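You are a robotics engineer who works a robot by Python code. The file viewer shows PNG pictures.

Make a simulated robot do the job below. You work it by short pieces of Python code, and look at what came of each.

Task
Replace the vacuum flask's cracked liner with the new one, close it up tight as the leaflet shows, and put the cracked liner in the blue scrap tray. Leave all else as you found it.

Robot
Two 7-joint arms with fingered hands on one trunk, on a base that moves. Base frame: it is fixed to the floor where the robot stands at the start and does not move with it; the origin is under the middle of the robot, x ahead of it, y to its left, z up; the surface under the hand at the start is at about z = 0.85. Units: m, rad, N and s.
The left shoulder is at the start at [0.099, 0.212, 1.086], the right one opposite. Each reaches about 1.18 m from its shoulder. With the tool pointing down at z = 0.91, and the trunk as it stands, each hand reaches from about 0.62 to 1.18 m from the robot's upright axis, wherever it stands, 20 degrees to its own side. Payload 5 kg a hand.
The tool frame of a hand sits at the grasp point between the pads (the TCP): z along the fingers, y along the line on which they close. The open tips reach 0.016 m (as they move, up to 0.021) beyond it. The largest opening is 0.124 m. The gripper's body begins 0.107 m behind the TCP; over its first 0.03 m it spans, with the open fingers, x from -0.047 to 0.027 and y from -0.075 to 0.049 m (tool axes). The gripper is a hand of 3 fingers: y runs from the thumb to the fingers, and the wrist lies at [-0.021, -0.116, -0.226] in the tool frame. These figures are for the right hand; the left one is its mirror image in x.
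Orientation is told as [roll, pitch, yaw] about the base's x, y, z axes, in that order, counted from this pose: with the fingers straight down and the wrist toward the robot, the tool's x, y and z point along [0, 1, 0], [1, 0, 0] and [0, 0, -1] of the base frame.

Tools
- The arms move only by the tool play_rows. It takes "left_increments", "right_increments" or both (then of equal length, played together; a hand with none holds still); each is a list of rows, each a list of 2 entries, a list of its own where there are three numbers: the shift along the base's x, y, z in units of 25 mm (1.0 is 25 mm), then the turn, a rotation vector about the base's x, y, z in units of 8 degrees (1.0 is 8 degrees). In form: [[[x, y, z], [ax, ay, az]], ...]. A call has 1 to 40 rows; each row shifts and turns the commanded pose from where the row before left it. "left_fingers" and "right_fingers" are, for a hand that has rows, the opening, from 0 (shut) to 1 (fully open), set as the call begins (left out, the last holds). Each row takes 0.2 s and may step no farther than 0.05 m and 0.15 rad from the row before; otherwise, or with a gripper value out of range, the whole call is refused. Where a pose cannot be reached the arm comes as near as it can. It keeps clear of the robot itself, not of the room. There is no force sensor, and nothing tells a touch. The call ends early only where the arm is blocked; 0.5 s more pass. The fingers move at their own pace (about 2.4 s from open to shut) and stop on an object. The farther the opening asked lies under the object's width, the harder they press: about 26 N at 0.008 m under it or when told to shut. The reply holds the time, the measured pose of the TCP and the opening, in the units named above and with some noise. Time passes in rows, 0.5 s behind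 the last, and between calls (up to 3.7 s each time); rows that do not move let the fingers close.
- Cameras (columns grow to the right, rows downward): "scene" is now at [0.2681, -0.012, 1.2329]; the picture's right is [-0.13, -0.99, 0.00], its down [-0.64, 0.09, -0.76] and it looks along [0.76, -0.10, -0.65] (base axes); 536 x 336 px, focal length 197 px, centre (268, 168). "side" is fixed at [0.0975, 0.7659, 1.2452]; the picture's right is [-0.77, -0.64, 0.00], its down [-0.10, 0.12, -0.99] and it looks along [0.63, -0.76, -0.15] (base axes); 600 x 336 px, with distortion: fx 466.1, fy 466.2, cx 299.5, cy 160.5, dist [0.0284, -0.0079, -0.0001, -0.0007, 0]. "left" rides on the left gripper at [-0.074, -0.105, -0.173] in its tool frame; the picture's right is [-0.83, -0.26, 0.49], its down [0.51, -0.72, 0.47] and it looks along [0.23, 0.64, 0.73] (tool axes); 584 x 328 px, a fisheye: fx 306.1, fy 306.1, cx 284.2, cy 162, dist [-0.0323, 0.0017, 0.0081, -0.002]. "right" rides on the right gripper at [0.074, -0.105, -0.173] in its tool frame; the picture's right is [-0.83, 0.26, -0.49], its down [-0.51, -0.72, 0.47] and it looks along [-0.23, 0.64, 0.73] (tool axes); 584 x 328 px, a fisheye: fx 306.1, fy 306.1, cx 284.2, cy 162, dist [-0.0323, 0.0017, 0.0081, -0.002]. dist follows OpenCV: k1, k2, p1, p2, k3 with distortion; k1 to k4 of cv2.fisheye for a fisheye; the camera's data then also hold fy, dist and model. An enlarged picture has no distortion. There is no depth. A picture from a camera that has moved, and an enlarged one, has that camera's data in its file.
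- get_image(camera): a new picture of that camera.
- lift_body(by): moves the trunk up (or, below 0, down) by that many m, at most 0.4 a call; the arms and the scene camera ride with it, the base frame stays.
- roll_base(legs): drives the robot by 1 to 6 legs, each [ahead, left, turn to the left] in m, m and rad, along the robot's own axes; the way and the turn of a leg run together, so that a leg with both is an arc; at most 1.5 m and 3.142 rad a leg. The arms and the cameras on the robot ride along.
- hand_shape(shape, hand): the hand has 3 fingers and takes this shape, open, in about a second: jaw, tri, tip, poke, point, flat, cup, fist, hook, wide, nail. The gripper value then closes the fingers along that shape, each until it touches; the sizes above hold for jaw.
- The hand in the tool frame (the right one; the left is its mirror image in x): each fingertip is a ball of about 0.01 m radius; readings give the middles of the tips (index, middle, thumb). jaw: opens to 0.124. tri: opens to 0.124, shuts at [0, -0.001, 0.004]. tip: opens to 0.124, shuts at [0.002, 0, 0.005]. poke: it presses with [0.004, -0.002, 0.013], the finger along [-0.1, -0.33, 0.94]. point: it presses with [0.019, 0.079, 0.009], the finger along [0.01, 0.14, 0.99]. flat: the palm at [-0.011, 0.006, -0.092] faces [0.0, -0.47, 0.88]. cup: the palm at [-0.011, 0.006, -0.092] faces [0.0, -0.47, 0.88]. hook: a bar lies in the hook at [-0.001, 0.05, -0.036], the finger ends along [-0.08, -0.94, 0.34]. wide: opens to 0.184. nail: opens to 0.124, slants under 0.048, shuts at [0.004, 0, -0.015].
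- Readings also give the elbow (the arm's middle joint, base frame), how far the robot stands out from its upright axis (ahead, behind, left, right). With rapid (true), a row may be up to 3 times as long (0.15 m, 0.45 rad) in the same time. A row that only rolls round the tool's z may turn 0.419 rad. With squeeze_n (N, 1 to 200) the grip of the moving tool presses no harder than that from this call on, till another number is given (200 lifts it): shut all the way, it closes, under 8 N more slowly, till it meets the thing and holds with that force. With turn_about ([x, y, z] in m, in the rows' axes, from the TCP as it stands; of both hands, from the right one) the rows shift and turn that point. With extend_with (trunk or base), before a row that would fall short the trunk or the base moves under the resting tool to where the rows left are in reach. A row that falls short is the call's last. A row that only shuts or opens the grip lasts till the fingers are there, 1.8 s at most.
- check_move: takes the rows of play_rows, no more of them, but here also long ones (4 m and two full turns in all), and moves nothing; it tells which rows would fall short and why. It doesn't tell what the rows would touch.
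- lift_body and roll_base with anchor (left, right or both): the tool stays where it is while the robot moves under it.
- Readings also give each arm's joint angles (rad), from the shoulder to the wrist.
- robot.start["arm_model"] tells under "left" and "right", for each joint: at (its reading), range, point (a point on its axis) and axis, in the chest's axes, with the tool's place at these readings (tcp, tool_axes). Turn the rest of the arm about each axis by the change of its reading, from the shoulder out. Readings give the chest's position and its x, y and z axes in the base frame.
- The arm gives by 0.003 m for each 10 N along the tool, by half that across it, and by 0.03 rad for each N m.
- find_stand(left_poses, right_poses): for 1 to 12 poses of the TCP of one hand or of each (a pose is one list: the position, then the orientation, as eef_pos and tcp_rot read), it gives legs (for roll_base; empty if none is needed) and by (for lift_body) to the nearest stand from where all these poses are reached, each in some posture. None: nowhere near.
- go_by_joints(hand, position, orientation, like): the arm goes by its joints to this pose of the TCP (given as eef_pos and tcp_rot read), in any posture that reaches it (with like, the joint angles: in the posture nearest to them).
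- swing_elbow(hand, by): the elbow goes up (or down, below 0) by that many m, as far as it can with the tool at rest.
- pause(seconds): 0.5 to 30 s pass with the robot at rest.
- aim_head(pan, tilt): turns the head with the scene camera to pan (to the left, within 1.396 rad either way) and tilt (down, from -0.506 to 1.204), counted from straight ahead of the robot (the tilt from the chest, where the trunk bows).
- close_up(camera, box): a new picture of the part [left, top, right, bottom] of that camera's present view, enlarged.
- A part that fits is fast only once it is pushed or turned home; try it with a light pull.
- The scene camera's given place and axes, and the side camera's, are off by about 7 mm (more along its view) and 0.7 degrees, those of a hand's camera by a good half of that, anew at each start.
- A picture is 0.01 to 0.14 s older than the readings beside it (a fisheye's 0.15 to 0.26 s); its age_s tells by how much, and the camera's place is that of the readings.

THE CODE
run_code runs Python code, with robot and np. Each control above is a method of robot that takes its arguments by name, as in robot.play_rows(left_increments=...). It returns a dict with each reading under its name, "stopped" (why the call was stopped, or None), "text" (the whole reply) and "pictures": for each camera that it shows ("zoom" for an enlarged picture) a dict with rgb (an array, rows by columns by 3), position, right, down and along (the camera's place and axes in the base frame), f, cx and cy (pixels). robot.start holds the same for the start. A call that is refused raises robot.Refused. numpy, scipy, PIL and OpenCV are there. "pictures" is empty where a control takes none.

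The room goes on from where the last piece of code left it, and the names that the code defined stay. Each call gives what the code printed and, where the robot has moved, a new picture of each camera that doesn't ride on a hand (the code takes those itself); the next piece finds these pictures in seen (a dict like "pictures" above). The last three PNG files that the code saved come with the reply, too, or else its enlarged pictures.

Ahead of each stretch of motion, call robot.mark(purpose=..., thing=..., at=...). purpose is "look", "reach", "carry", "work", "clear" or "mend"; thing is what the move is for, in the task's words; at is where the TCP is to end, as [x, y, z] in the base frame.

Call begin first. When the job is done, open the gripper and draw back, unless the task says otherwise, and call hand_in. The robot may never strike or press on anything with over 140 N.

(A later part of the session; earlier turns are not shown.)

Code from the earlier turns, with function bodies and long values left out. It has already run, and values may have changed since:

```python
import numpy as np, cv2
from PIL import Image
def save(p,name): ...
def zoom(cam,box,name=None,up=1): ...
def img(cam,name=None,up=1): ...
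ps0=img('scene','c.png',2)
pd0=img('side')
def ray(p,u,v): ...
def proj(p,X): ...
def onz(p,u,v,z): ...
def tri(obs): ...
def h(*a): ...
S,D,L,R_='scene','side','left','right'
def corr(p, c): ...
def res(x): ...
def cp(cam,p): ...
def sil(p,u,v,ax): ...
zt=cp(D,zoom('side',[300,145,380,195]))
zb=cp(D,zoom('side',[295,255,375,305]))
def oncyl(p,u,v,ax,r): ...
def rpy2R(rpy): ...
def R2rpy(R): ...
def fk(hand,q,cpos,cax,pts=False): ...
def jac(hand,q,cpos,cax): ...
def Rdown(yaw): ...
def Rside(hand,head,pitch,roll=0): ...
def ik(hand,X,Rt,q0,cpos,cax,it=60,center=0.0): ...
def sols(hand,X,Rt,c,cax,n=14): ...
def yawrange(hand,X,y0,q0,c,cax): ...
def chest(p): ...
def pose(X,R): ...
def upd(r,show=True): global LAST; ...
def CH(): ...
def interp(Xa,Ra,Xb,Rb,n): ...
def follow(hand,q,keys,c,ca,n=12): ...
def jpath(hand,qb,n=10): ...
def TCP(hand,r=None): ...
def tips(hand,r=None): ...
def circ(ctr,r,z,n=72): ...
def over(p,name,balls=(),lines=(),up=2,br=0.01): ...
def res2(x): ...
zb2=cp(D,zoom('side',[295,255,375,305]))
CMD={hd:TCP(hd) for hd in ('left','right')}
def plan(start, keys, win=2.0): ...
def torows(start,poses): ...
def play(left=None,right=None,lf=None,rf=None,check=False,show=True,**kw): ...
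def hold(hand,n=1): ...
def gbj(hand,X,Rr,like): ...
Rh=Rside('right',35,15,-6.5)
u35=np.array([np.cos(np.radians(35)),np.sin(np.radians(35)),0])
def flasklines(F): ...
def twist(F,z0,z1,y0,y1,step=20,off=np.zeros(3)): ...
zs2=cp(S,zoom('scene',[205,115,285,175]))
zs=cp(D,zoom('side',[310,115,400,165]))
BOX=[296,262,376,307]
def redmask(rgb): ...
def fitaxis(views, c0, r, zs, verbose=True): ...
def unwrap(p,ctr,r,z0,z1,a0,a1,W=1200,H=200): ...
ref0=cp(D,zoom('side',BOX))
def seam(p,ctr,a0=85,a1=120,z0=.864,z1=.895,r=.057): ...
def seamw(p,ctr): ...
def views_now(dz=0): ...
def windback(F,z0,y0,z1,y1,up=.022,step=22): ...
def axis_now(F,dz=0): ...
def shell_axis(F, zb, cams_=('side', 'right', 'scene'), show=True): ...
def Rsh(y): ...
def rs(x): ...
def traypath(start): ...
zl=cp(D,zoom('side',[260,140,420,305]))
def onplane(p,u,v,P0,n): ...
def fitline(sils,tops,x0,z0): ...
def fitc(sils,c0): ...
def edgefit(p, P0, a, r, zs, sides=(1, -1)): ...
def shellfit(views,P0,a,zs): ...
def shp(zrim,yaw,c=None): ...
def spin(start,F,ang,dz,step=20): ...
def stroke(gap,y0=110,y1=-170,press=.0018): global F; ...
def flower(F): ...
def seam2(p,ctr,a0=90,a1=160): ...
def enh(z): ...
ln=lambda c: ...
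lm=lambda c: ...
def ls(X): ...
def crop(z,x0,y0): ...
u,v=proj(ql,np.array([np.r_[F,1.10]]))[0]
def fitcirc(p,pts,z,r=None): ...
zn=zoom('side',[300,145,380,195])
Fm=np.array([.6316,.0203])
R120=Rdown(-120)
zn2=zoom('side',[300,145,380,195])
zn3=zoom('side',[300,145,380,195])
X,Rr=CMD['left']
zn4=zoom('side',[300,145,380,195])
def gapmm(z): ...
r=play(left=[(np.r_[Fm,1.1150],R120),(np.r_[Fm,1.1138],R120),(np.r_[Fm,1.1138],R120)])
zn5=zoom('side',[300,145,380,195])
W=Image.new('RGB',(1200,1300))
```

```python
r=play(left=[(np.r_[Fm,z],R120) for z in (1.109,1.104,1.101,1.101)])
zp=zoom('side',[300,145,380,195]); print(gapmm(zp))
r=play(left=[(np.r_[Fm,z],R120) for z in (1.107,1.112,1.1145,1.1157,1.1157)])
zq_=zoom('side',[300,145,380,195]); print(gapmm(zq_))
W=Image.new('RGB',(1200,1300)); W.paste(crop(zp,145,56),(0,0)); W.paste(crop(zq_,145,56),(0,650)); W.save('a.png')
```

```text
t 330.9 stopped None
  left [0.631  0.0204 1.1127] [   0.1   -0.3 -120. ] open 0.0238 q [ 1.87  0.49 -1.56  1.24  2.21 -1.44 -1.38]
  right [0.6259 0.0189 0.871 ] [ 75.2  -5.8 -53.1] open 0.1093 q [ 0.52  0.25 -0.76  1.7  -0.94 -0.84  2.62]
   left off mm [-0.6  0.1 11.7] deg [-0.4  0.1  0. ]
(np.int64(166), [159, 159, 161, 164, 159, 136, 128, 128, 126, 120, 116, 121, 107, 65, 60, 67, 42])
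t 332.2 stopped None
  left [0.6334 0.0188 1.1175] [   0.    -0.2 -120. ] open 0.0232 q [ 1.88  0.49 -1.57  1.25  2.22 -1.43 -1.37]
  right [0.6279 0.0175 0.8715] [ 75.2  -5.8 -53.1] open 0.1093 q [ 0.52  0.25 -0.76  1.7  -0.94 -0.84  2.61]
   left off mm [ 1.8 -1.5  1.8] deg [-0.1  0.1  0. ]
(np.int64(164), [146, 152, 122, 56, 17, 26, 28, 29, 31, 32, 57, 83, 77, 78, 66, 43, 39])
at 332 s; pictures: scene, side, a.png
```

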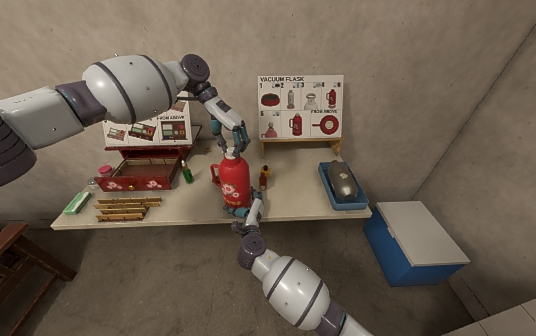

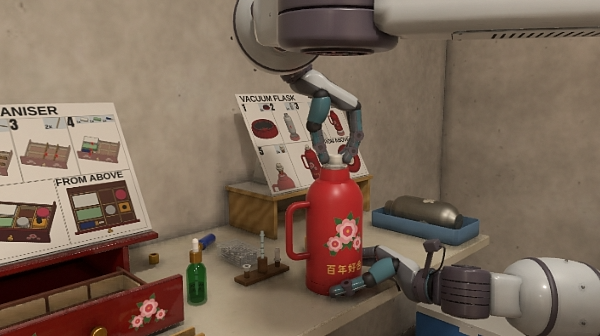

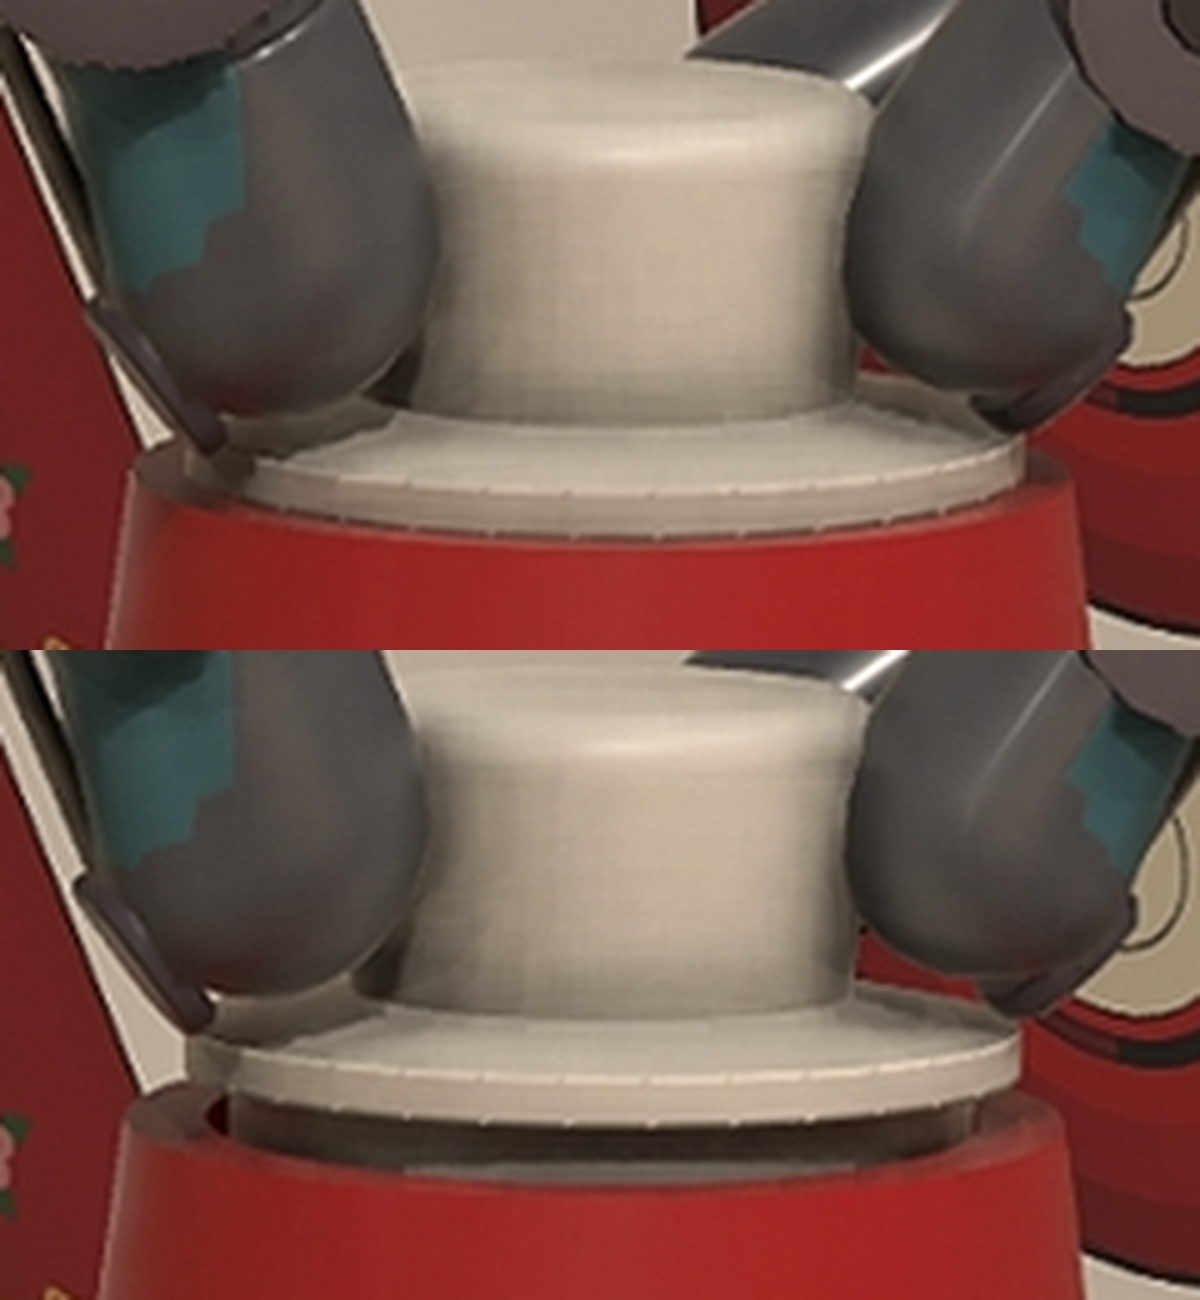

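```python
import linecache
src=[(k,''.join(v[2])) for k,v in linecache.cache.items() if len(v)==4 and not k.endswith('.py')]
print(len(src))
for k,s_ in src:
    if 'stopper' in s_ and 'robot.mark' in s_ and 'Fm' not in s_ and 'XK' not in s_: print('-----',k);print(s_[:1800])
W=Image.new('RGB',(1500,700))
W.paste(Image.fromarray(zl['rgb'][230:330,220:360]).resize((840,600),Image.LANCZOS),(0,0))
W.paste(Image.fromarray(zs['rgb'][90:260,200:390]).resize((660,590),Image.LANCZOS),(840,0)); W.save('a.png')
Image.fromarray(zs2['rgb']).save('b.png')
```

```text
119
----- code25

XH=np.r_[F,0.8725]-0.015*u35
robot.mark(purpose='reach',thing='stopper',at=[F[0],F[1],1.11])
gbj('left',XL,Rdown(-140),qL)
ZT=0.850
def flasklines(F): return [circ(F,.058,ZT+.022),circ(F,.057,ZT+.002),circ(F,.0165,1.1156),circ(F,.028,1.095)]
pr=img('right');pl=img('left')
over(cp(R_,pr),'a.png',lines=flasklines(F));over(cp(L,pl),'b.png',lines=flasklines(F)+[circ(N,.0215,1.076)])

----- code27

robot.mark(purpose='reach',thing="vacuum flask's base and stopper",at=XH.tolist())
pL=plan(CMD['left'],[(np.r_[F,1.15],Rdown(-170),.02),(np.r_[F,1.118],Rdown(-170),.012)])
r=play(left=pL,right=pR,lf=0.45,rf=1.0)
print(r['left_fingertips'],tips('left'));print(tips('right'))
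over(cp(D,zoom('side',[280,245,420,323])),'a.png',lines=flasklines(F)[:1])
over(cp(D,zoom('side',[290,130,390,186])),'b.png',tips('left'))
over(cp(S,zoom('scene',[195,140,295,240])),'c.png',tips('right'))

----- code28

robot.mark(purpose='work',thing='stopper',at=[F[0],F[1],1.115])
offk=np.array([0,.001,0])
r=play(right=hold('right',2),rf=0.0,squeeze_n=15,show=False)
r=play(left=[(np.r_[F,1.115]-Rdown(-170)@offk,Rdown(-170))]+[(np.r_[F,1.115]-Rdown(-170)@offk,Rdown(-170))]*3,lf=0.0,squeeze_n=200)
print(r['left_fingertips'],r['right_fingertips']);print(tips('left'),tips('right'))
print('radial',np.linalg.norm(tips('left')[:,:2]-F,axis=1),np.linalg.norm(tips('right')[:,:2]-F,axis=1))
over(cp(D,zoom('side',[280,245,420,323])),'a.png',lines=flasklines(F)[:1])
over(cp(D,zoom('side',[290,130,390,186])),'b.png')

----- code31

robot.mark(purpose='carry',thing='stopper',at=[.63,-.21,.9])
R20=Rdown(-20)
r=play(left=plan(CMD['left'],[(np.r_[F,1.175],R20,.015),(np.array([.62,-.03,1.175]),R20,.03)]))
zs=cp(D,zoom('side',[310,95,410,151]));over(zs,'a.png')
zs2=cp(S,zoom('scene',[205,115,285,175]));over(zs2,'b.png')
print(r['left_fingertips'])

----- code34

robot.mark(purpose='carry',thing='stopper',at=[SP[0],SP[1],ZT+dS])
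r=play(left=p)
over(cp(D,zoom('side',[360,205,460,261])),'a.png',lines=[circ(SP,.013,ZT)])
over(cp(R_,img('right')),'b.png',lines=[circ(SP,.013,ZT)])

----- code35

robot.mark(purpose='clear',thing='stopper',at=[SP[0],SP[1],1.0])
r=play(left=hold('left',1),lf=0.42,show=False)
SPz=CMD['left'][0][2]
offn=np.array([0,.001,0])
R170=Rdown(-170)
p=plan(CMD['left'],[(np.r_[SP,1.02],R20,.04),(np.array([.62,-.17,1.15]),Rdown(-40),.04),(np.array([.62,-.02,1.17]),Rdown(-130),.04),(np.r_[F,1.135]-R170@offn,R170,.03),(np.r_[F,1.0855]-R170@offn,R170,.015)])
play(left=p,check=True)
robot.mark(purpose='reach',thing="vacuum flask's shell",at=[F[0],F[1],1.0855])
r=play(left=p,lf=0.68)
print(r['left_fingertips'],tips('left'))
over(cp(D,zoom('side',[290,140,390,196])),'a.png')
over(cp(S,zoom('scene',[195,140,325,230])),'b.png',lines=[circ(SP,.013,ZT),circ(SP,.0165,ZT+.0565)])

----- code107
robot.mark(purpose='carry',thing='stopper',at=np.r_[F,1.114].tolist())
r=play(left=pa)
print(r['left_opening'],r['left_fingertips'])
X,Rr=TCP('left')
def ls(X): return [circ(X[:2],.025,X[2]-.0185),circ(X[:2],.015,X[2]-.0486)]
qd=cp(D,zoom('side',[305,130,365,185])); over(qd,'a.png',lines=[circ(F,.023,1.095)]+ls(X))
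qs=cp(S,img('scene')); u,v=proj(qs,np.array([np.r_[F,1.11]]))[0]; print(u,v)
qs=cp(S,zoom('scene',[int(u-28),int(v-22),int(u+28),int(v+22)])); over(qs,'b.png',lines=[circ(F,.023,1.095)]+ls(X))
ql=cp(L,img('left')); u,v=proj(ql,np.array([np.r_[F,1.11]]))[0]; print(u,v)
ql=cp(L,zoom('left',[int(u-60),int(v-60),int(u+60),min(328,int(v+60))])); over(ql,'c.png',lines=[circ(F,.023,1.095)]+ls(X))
at 332 s; pictures: a.png, b.png
```

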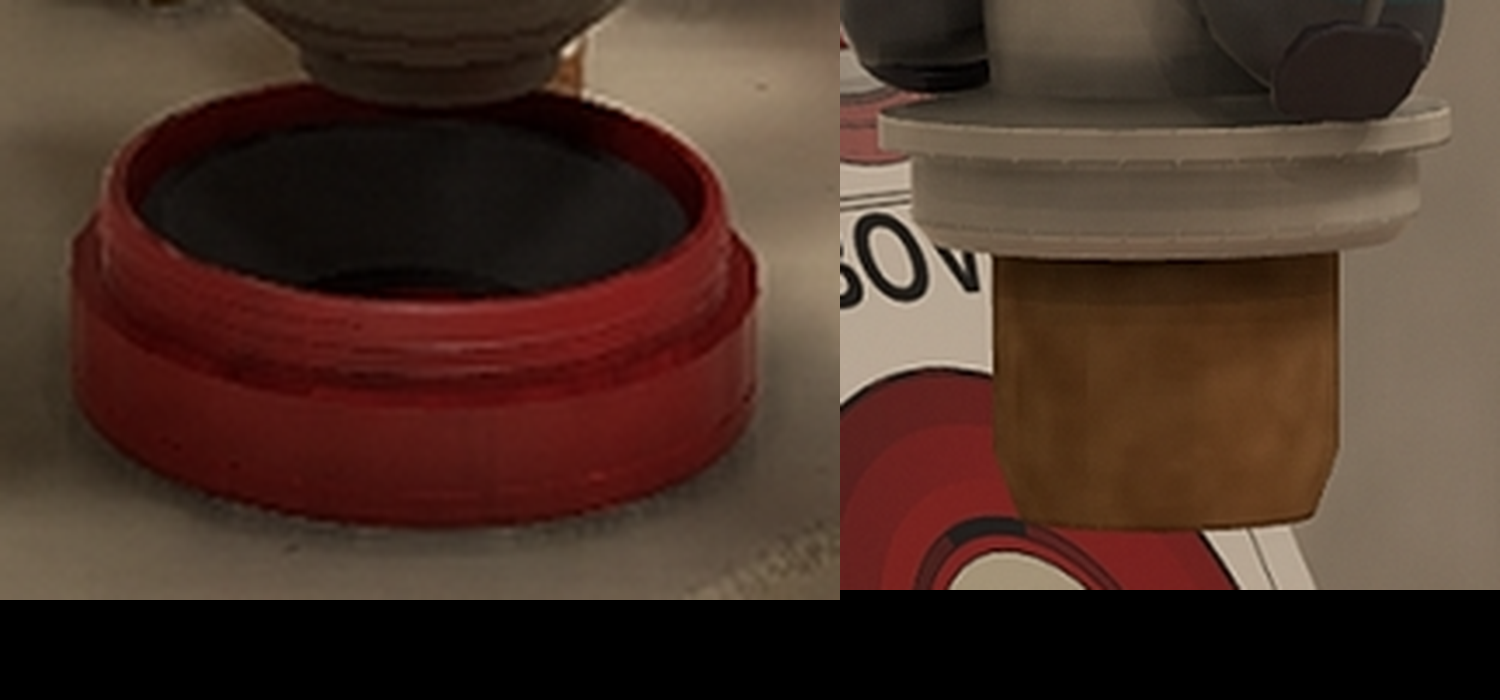

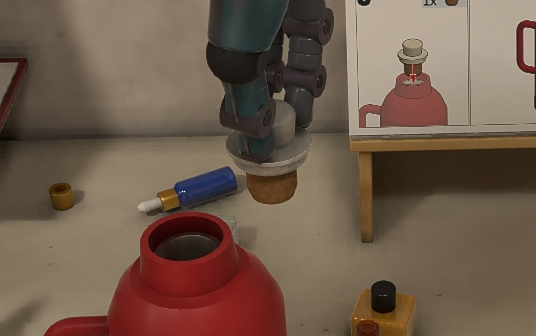

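```python
for k,s_ in src:
    if k in ('code29','code30'): print('-----',k);print(s_[:1500])
```

```text
----- code29

F=np.array([0.619,0.027]);offk=np.array([0,-.0003,0])
r=play(left=twist(F,1.115,1.1158,-170,-90,step=18,off=offk))
print(r['left_fingertips'])
over(cp(D,zoom('side',[280,245,420,323])),'a.png',lines=flasklines(F)[:1])
over(cp(D,zoom('side',[290,130,390,186])),'b.png')

----- code30

r=play(left=twist(F,1.1158,1.122,-90,-20,step=18,off=offk))
print(r['left_fingertips'])
over(cp(D,zoom('side',[280,245,420,323])),'a.png',lines=flasklines(F)[:1])
over(cp(D,zoom('side',[290,130,390,186])),'b.png')
at 332 s; pictures: none, as the robot has not moved
```

```python
Fm=np.array([.6319,.0206])
robot.mark(purpose='work',thing='stopper',at=np.r_[Fm,1.113].tolist())
r=play(left=[(np.r_[Fm,z],R120) for z in (1.1125,1.107,1.103,1.103,1.107,1.110)])
zp=zoom('side',[300,145,380,195]); print(gapmm(zp))
W=Image.new('RGB',(1200,1300)); W.paste(crop(zt,165,60),(0,0)); W.paste(crop(zp,145,56),(0,650)); W.save('a.png')
zoom('scene',[216,142,248,166],'b.png',2);
XRo=CMD['right'][0]
pRo=hold('right',3)+plan(CMD['right'],[(XRo-.06*u35+[0,0,.003],Rh,.02),(XRo-.16*u35+[0,0,.04],Rh,.035)])
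pLo=hold('left',2)+plan(CMD['left'],[(np.r_[Fm,1.16],R120,.025),(np.array([.57,.12,1.21]),Rdown(-85),.035)])
play(left=pLo,right=pRo,check=True)
```

```text
t 333.6 stopped None
  left [0.6318 0.0187 1.1138] [   0.1   -0.3 -120. ] open 0.0224 q [ 1.87  0.49 -1.57  1.25  2.21 -1.43 -1.37]
  right [0.6276 0.0176 0.8714] [ 75.2  -5.8 -53.2] open 0.1093 q [ 0.52  0.25 -0.76  1.7  -0.94 -0.85  2.61]
   left off mm [-0.1 -1.9  3.8] deg [-0.3  0.   0. ]
(np.int64(166), [160, 161, 166, 161, 138, 121, 122, 125, 123, 120, 115, 111, 79, 56, 70, 69, 40])
12 rows: every row is in reach
left fingertips at the last pose, as now bent (base frame): [[0.559, 0.1, 1.206], [0.585, 0.103, 1.207], [0.566, 0.143, 1.208]]
right fingertips at the last pose, as now bent (base frame): [[0.54, -0.122, 0.924], [0.537, -0.125, 0.901], [0.462, -0.021, 0.903]]
at 334 s; pictures: scene, side, a.png, b.png
```

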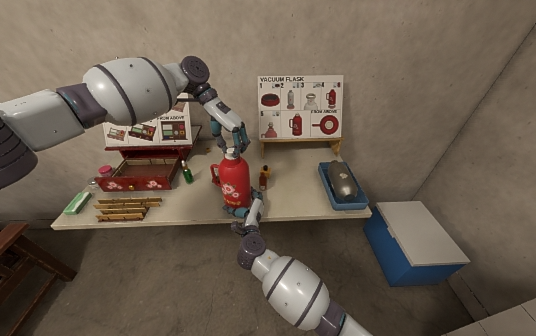

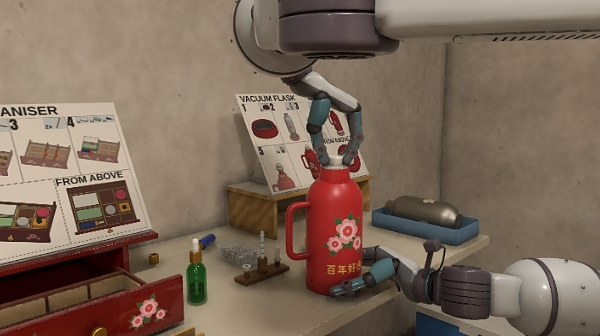

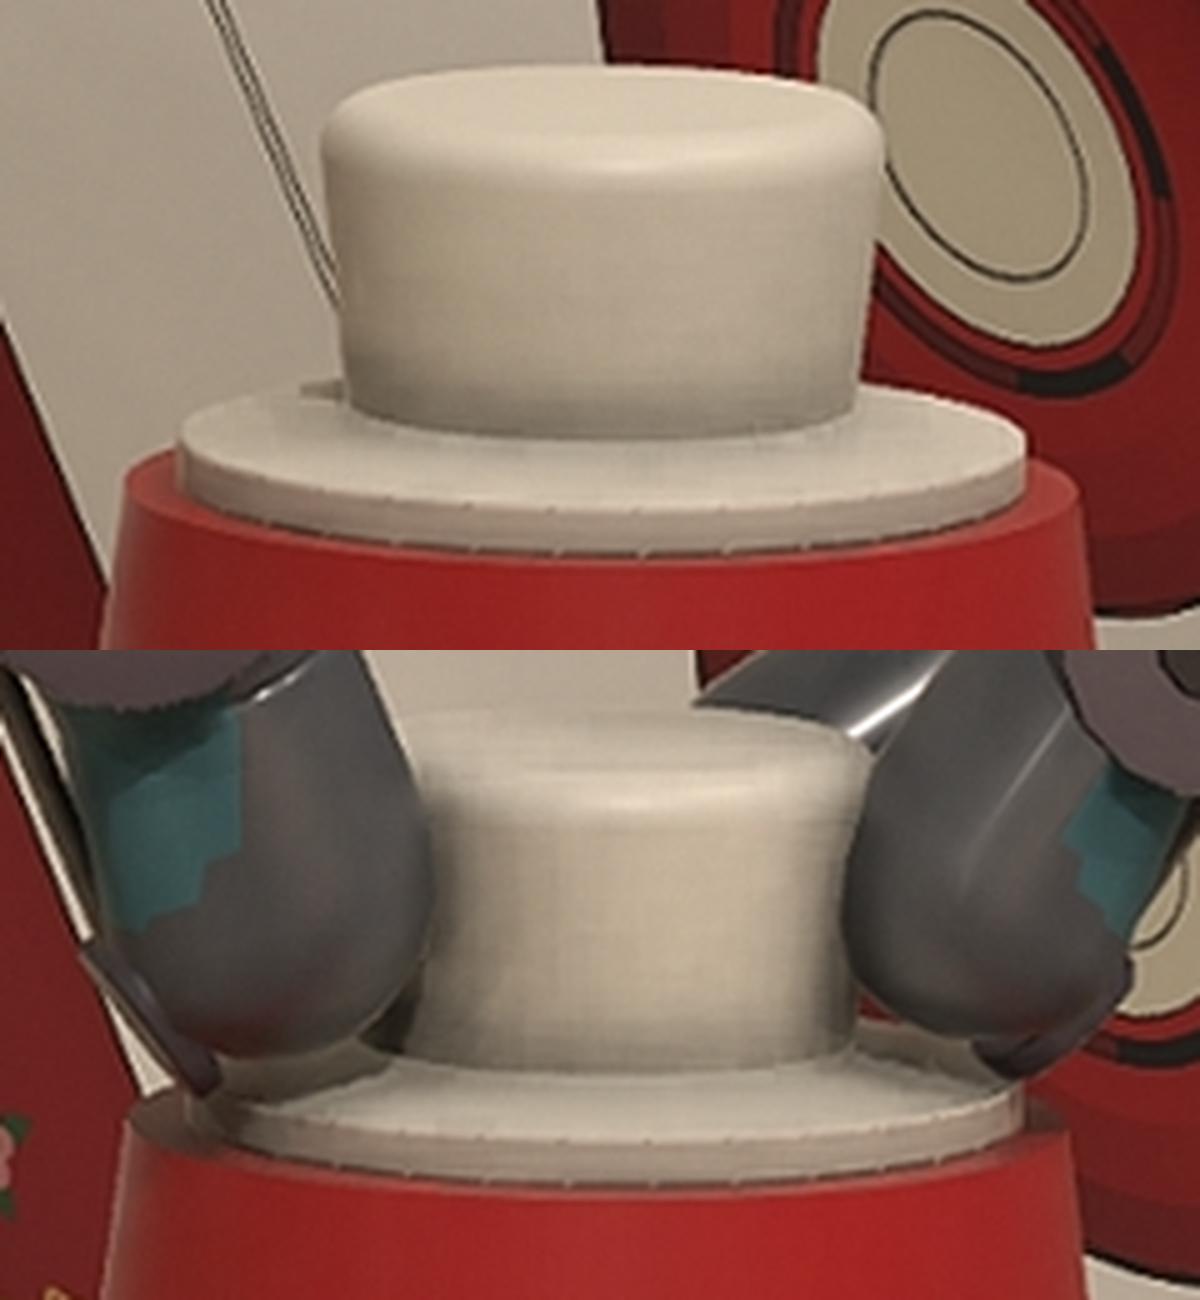

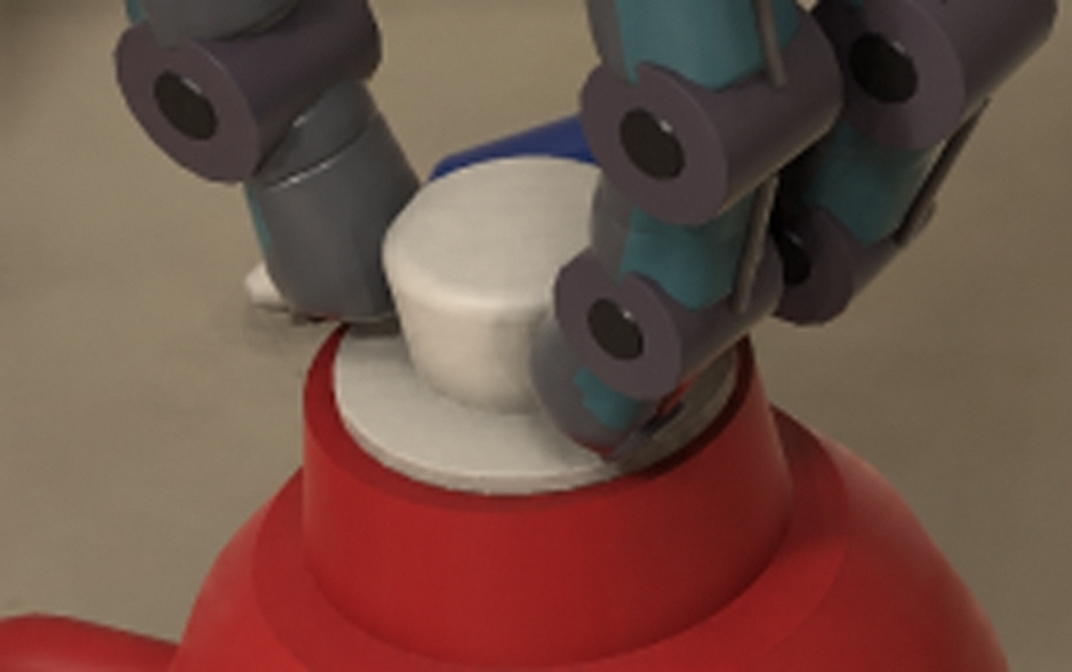

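```python
robot.mark(purpose='clear',thing='vacuum flask',at=[.57,.12,1.21])
pLo=[(np.r_[Fm,1.112],R120)]*2+plan((np.r_[Fm,1.112],R120),[(np.r_[Fm,1.16],R120,.025),(np.array([.55,.14,1.22]),Rdown(-85),.035)])
r=play(left=pLo,right=pRo,lf=0.7,rf=1.0)
zf=zoom('side',[300,145,380,195]); gf=zoom('side',BOX)
W=Image.new('RGB',(1200,1328)); 
for i,z in enumerate((zt,zf,ref0,gf)): W.paste(Image.fromarray(z['rgb']),(600*(i%2),332*(i//2)))
W=W.crop((0,0,1200,664)).resize((1800,996),Image.LANCZOS); W.save('a.png')
pf=img('side'); W=Image.new('RGB',(1200,1344)); W.paste(Image.fromarray(pd0['rgb']).resize((1200,672),Image.LANCZOS),(0,0)); W.paste(Image.fromarray(pf['rgb']).resize((1200,672),Image.LANCZOS),(0,672)); W.save('b.png')
zoom('scene',[50,120,380,240],'c.png',2.5);
```

```text
t 336.6 stopped None
  left [0.5498 0.1404 1.2207] [ -0.2  -0.2 -85. ] open 0.0877 q [ 2.07  0.92 -1.59  1.74  2.13 -1.18 -0.72]
  right [ 0.4954 -0.0724  0.9102] [ 74.9  -6.5 -53.2] open 0.1153 q [ 0.28  0.49 -0.71  2.1  -0.91 -0.92  2.57]
   left off mm [-0.2  0.4  0.7] deg [-0.2  0.2  0. ]
   right off mm [-0.5  1.5 -0.8] deg [-0.2 -0.1  0.1]
at 339 s; pictures: scene, side, a.png, b.png, c.png
```

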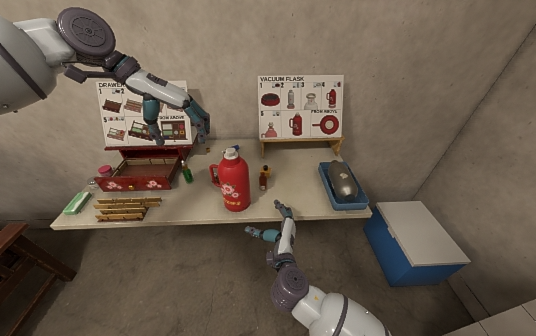

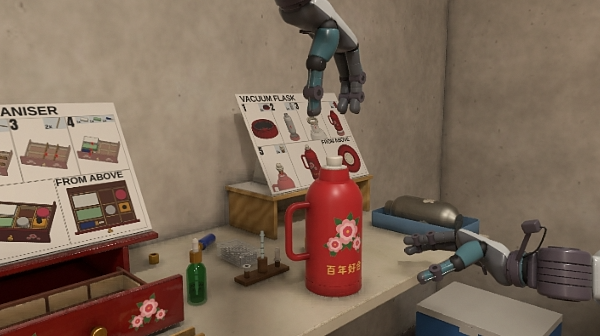

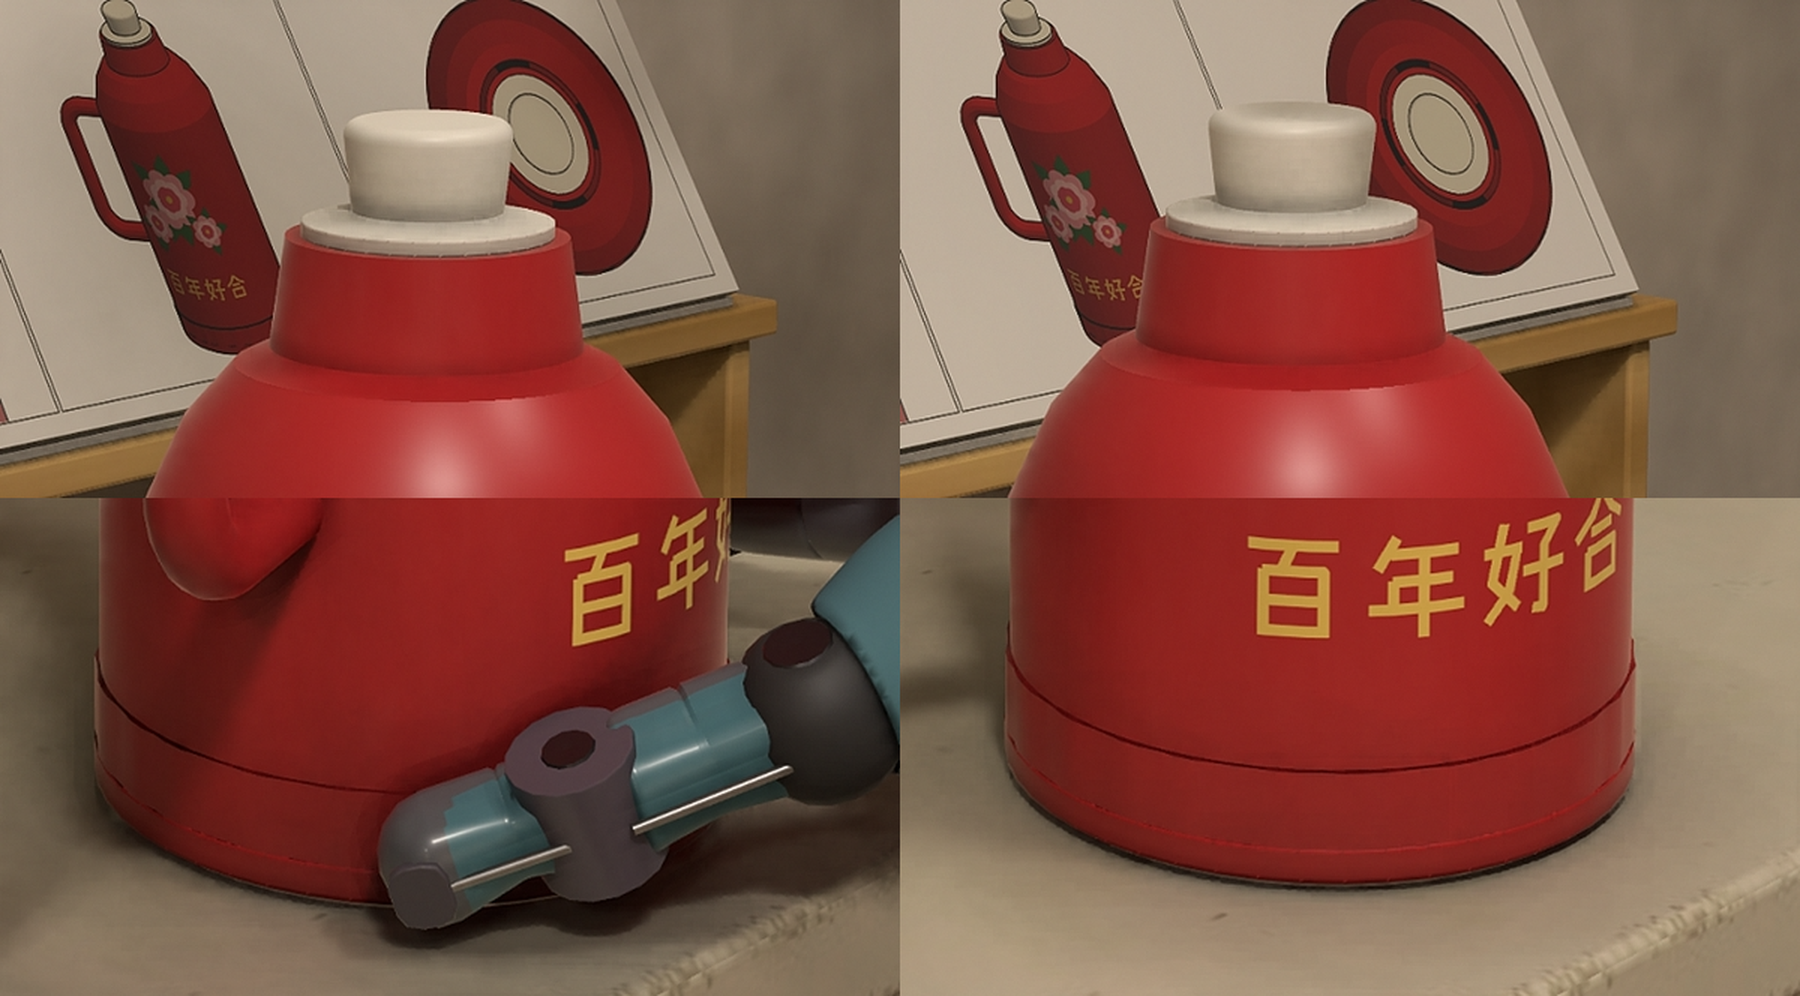

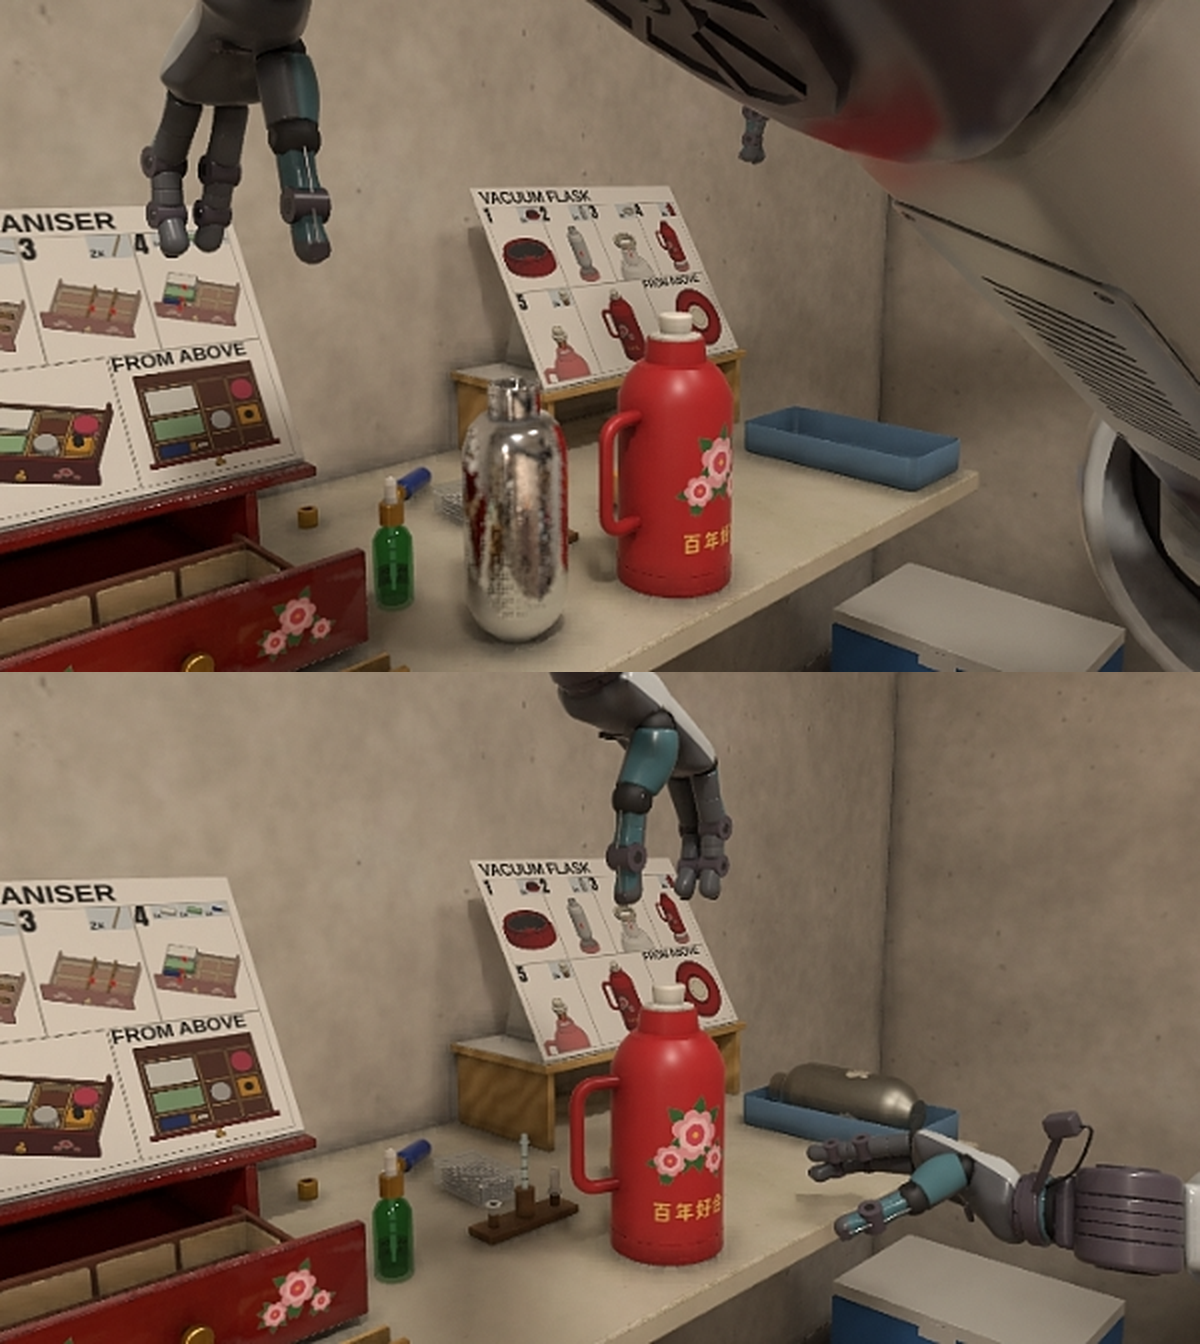

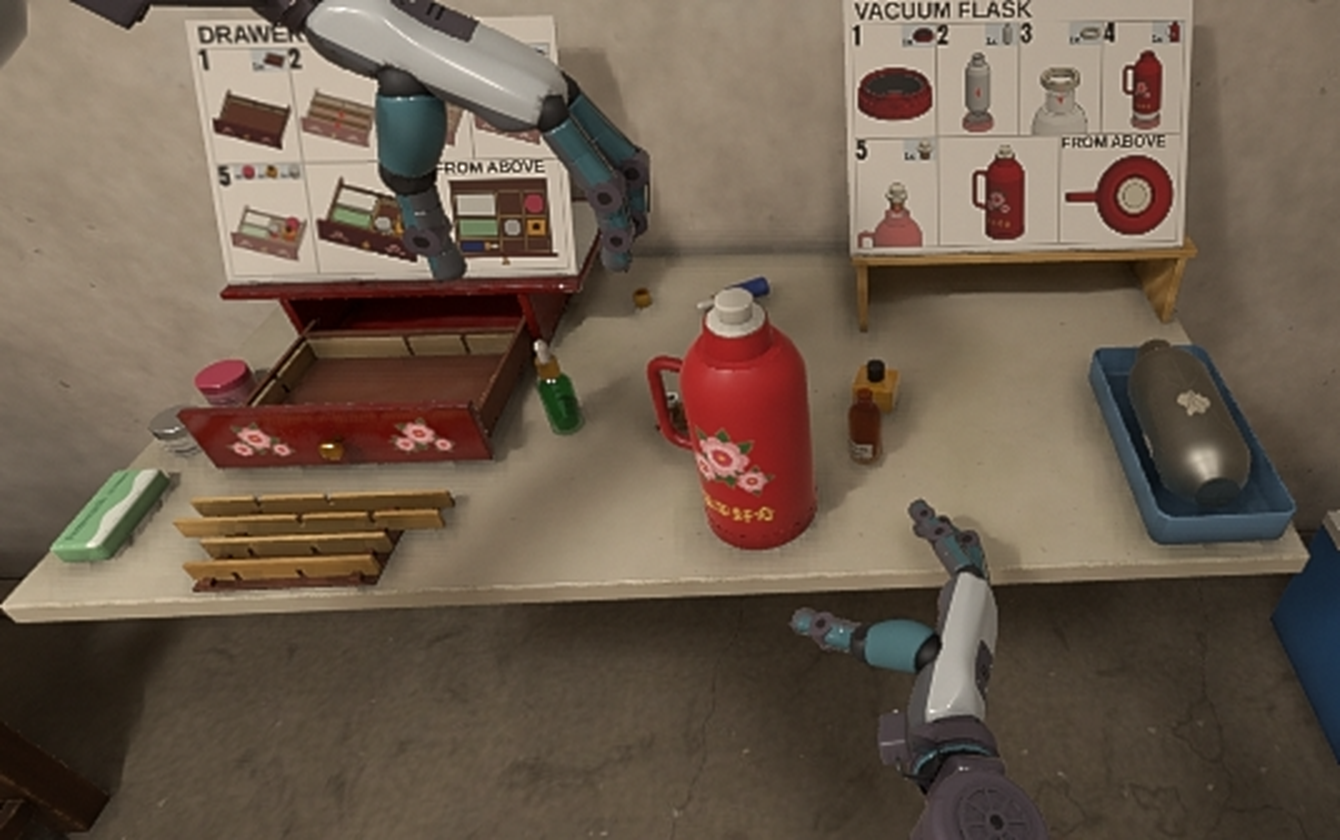

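```python
print(zb['f'],zb2['f'])
zf2=zoom('side',[295,260,380,310]); 
for z in (zb,zf2):
    print(z['f'], fitaxis([(cp(D,z),(1,-1),np.linspace(.880,.89,5))],[.625,.022],.0565,None))
a=Image.fromarray(zb['rgb']).crop((130,110,560,290)).resize((1720,720),Image.LANCZOS)
b=Image.fromarray(gf['rgb']).crop((50,95,528,295)).resize((1720,720),Image.LANCZOS)
W=Image.new('RGB',(1720,1440));W.paste(a,(0,0));W.paste(b,(0,720));W.save('a.png')
zoom('scene',[300,150,385,220],'b.png',2)
Image.fromarray(ps0['rgb']).resize((1340,840),Image.LANCZOS).save('c.png')
```

```text
3107.1 3107.1
axis [0.6277 0.0219] edge residuals mm [np.float64(0.1), np.float64(0.1)]
3107.1 [0.6277 0.0219]
axis [0.6328 0.0176] edge residuals mm [np.float64(0.1), np.float64(0.1)]
3112.4 [0.6328 0.0176]
at 341 s; pictures: a.png, b.png, c.png
```

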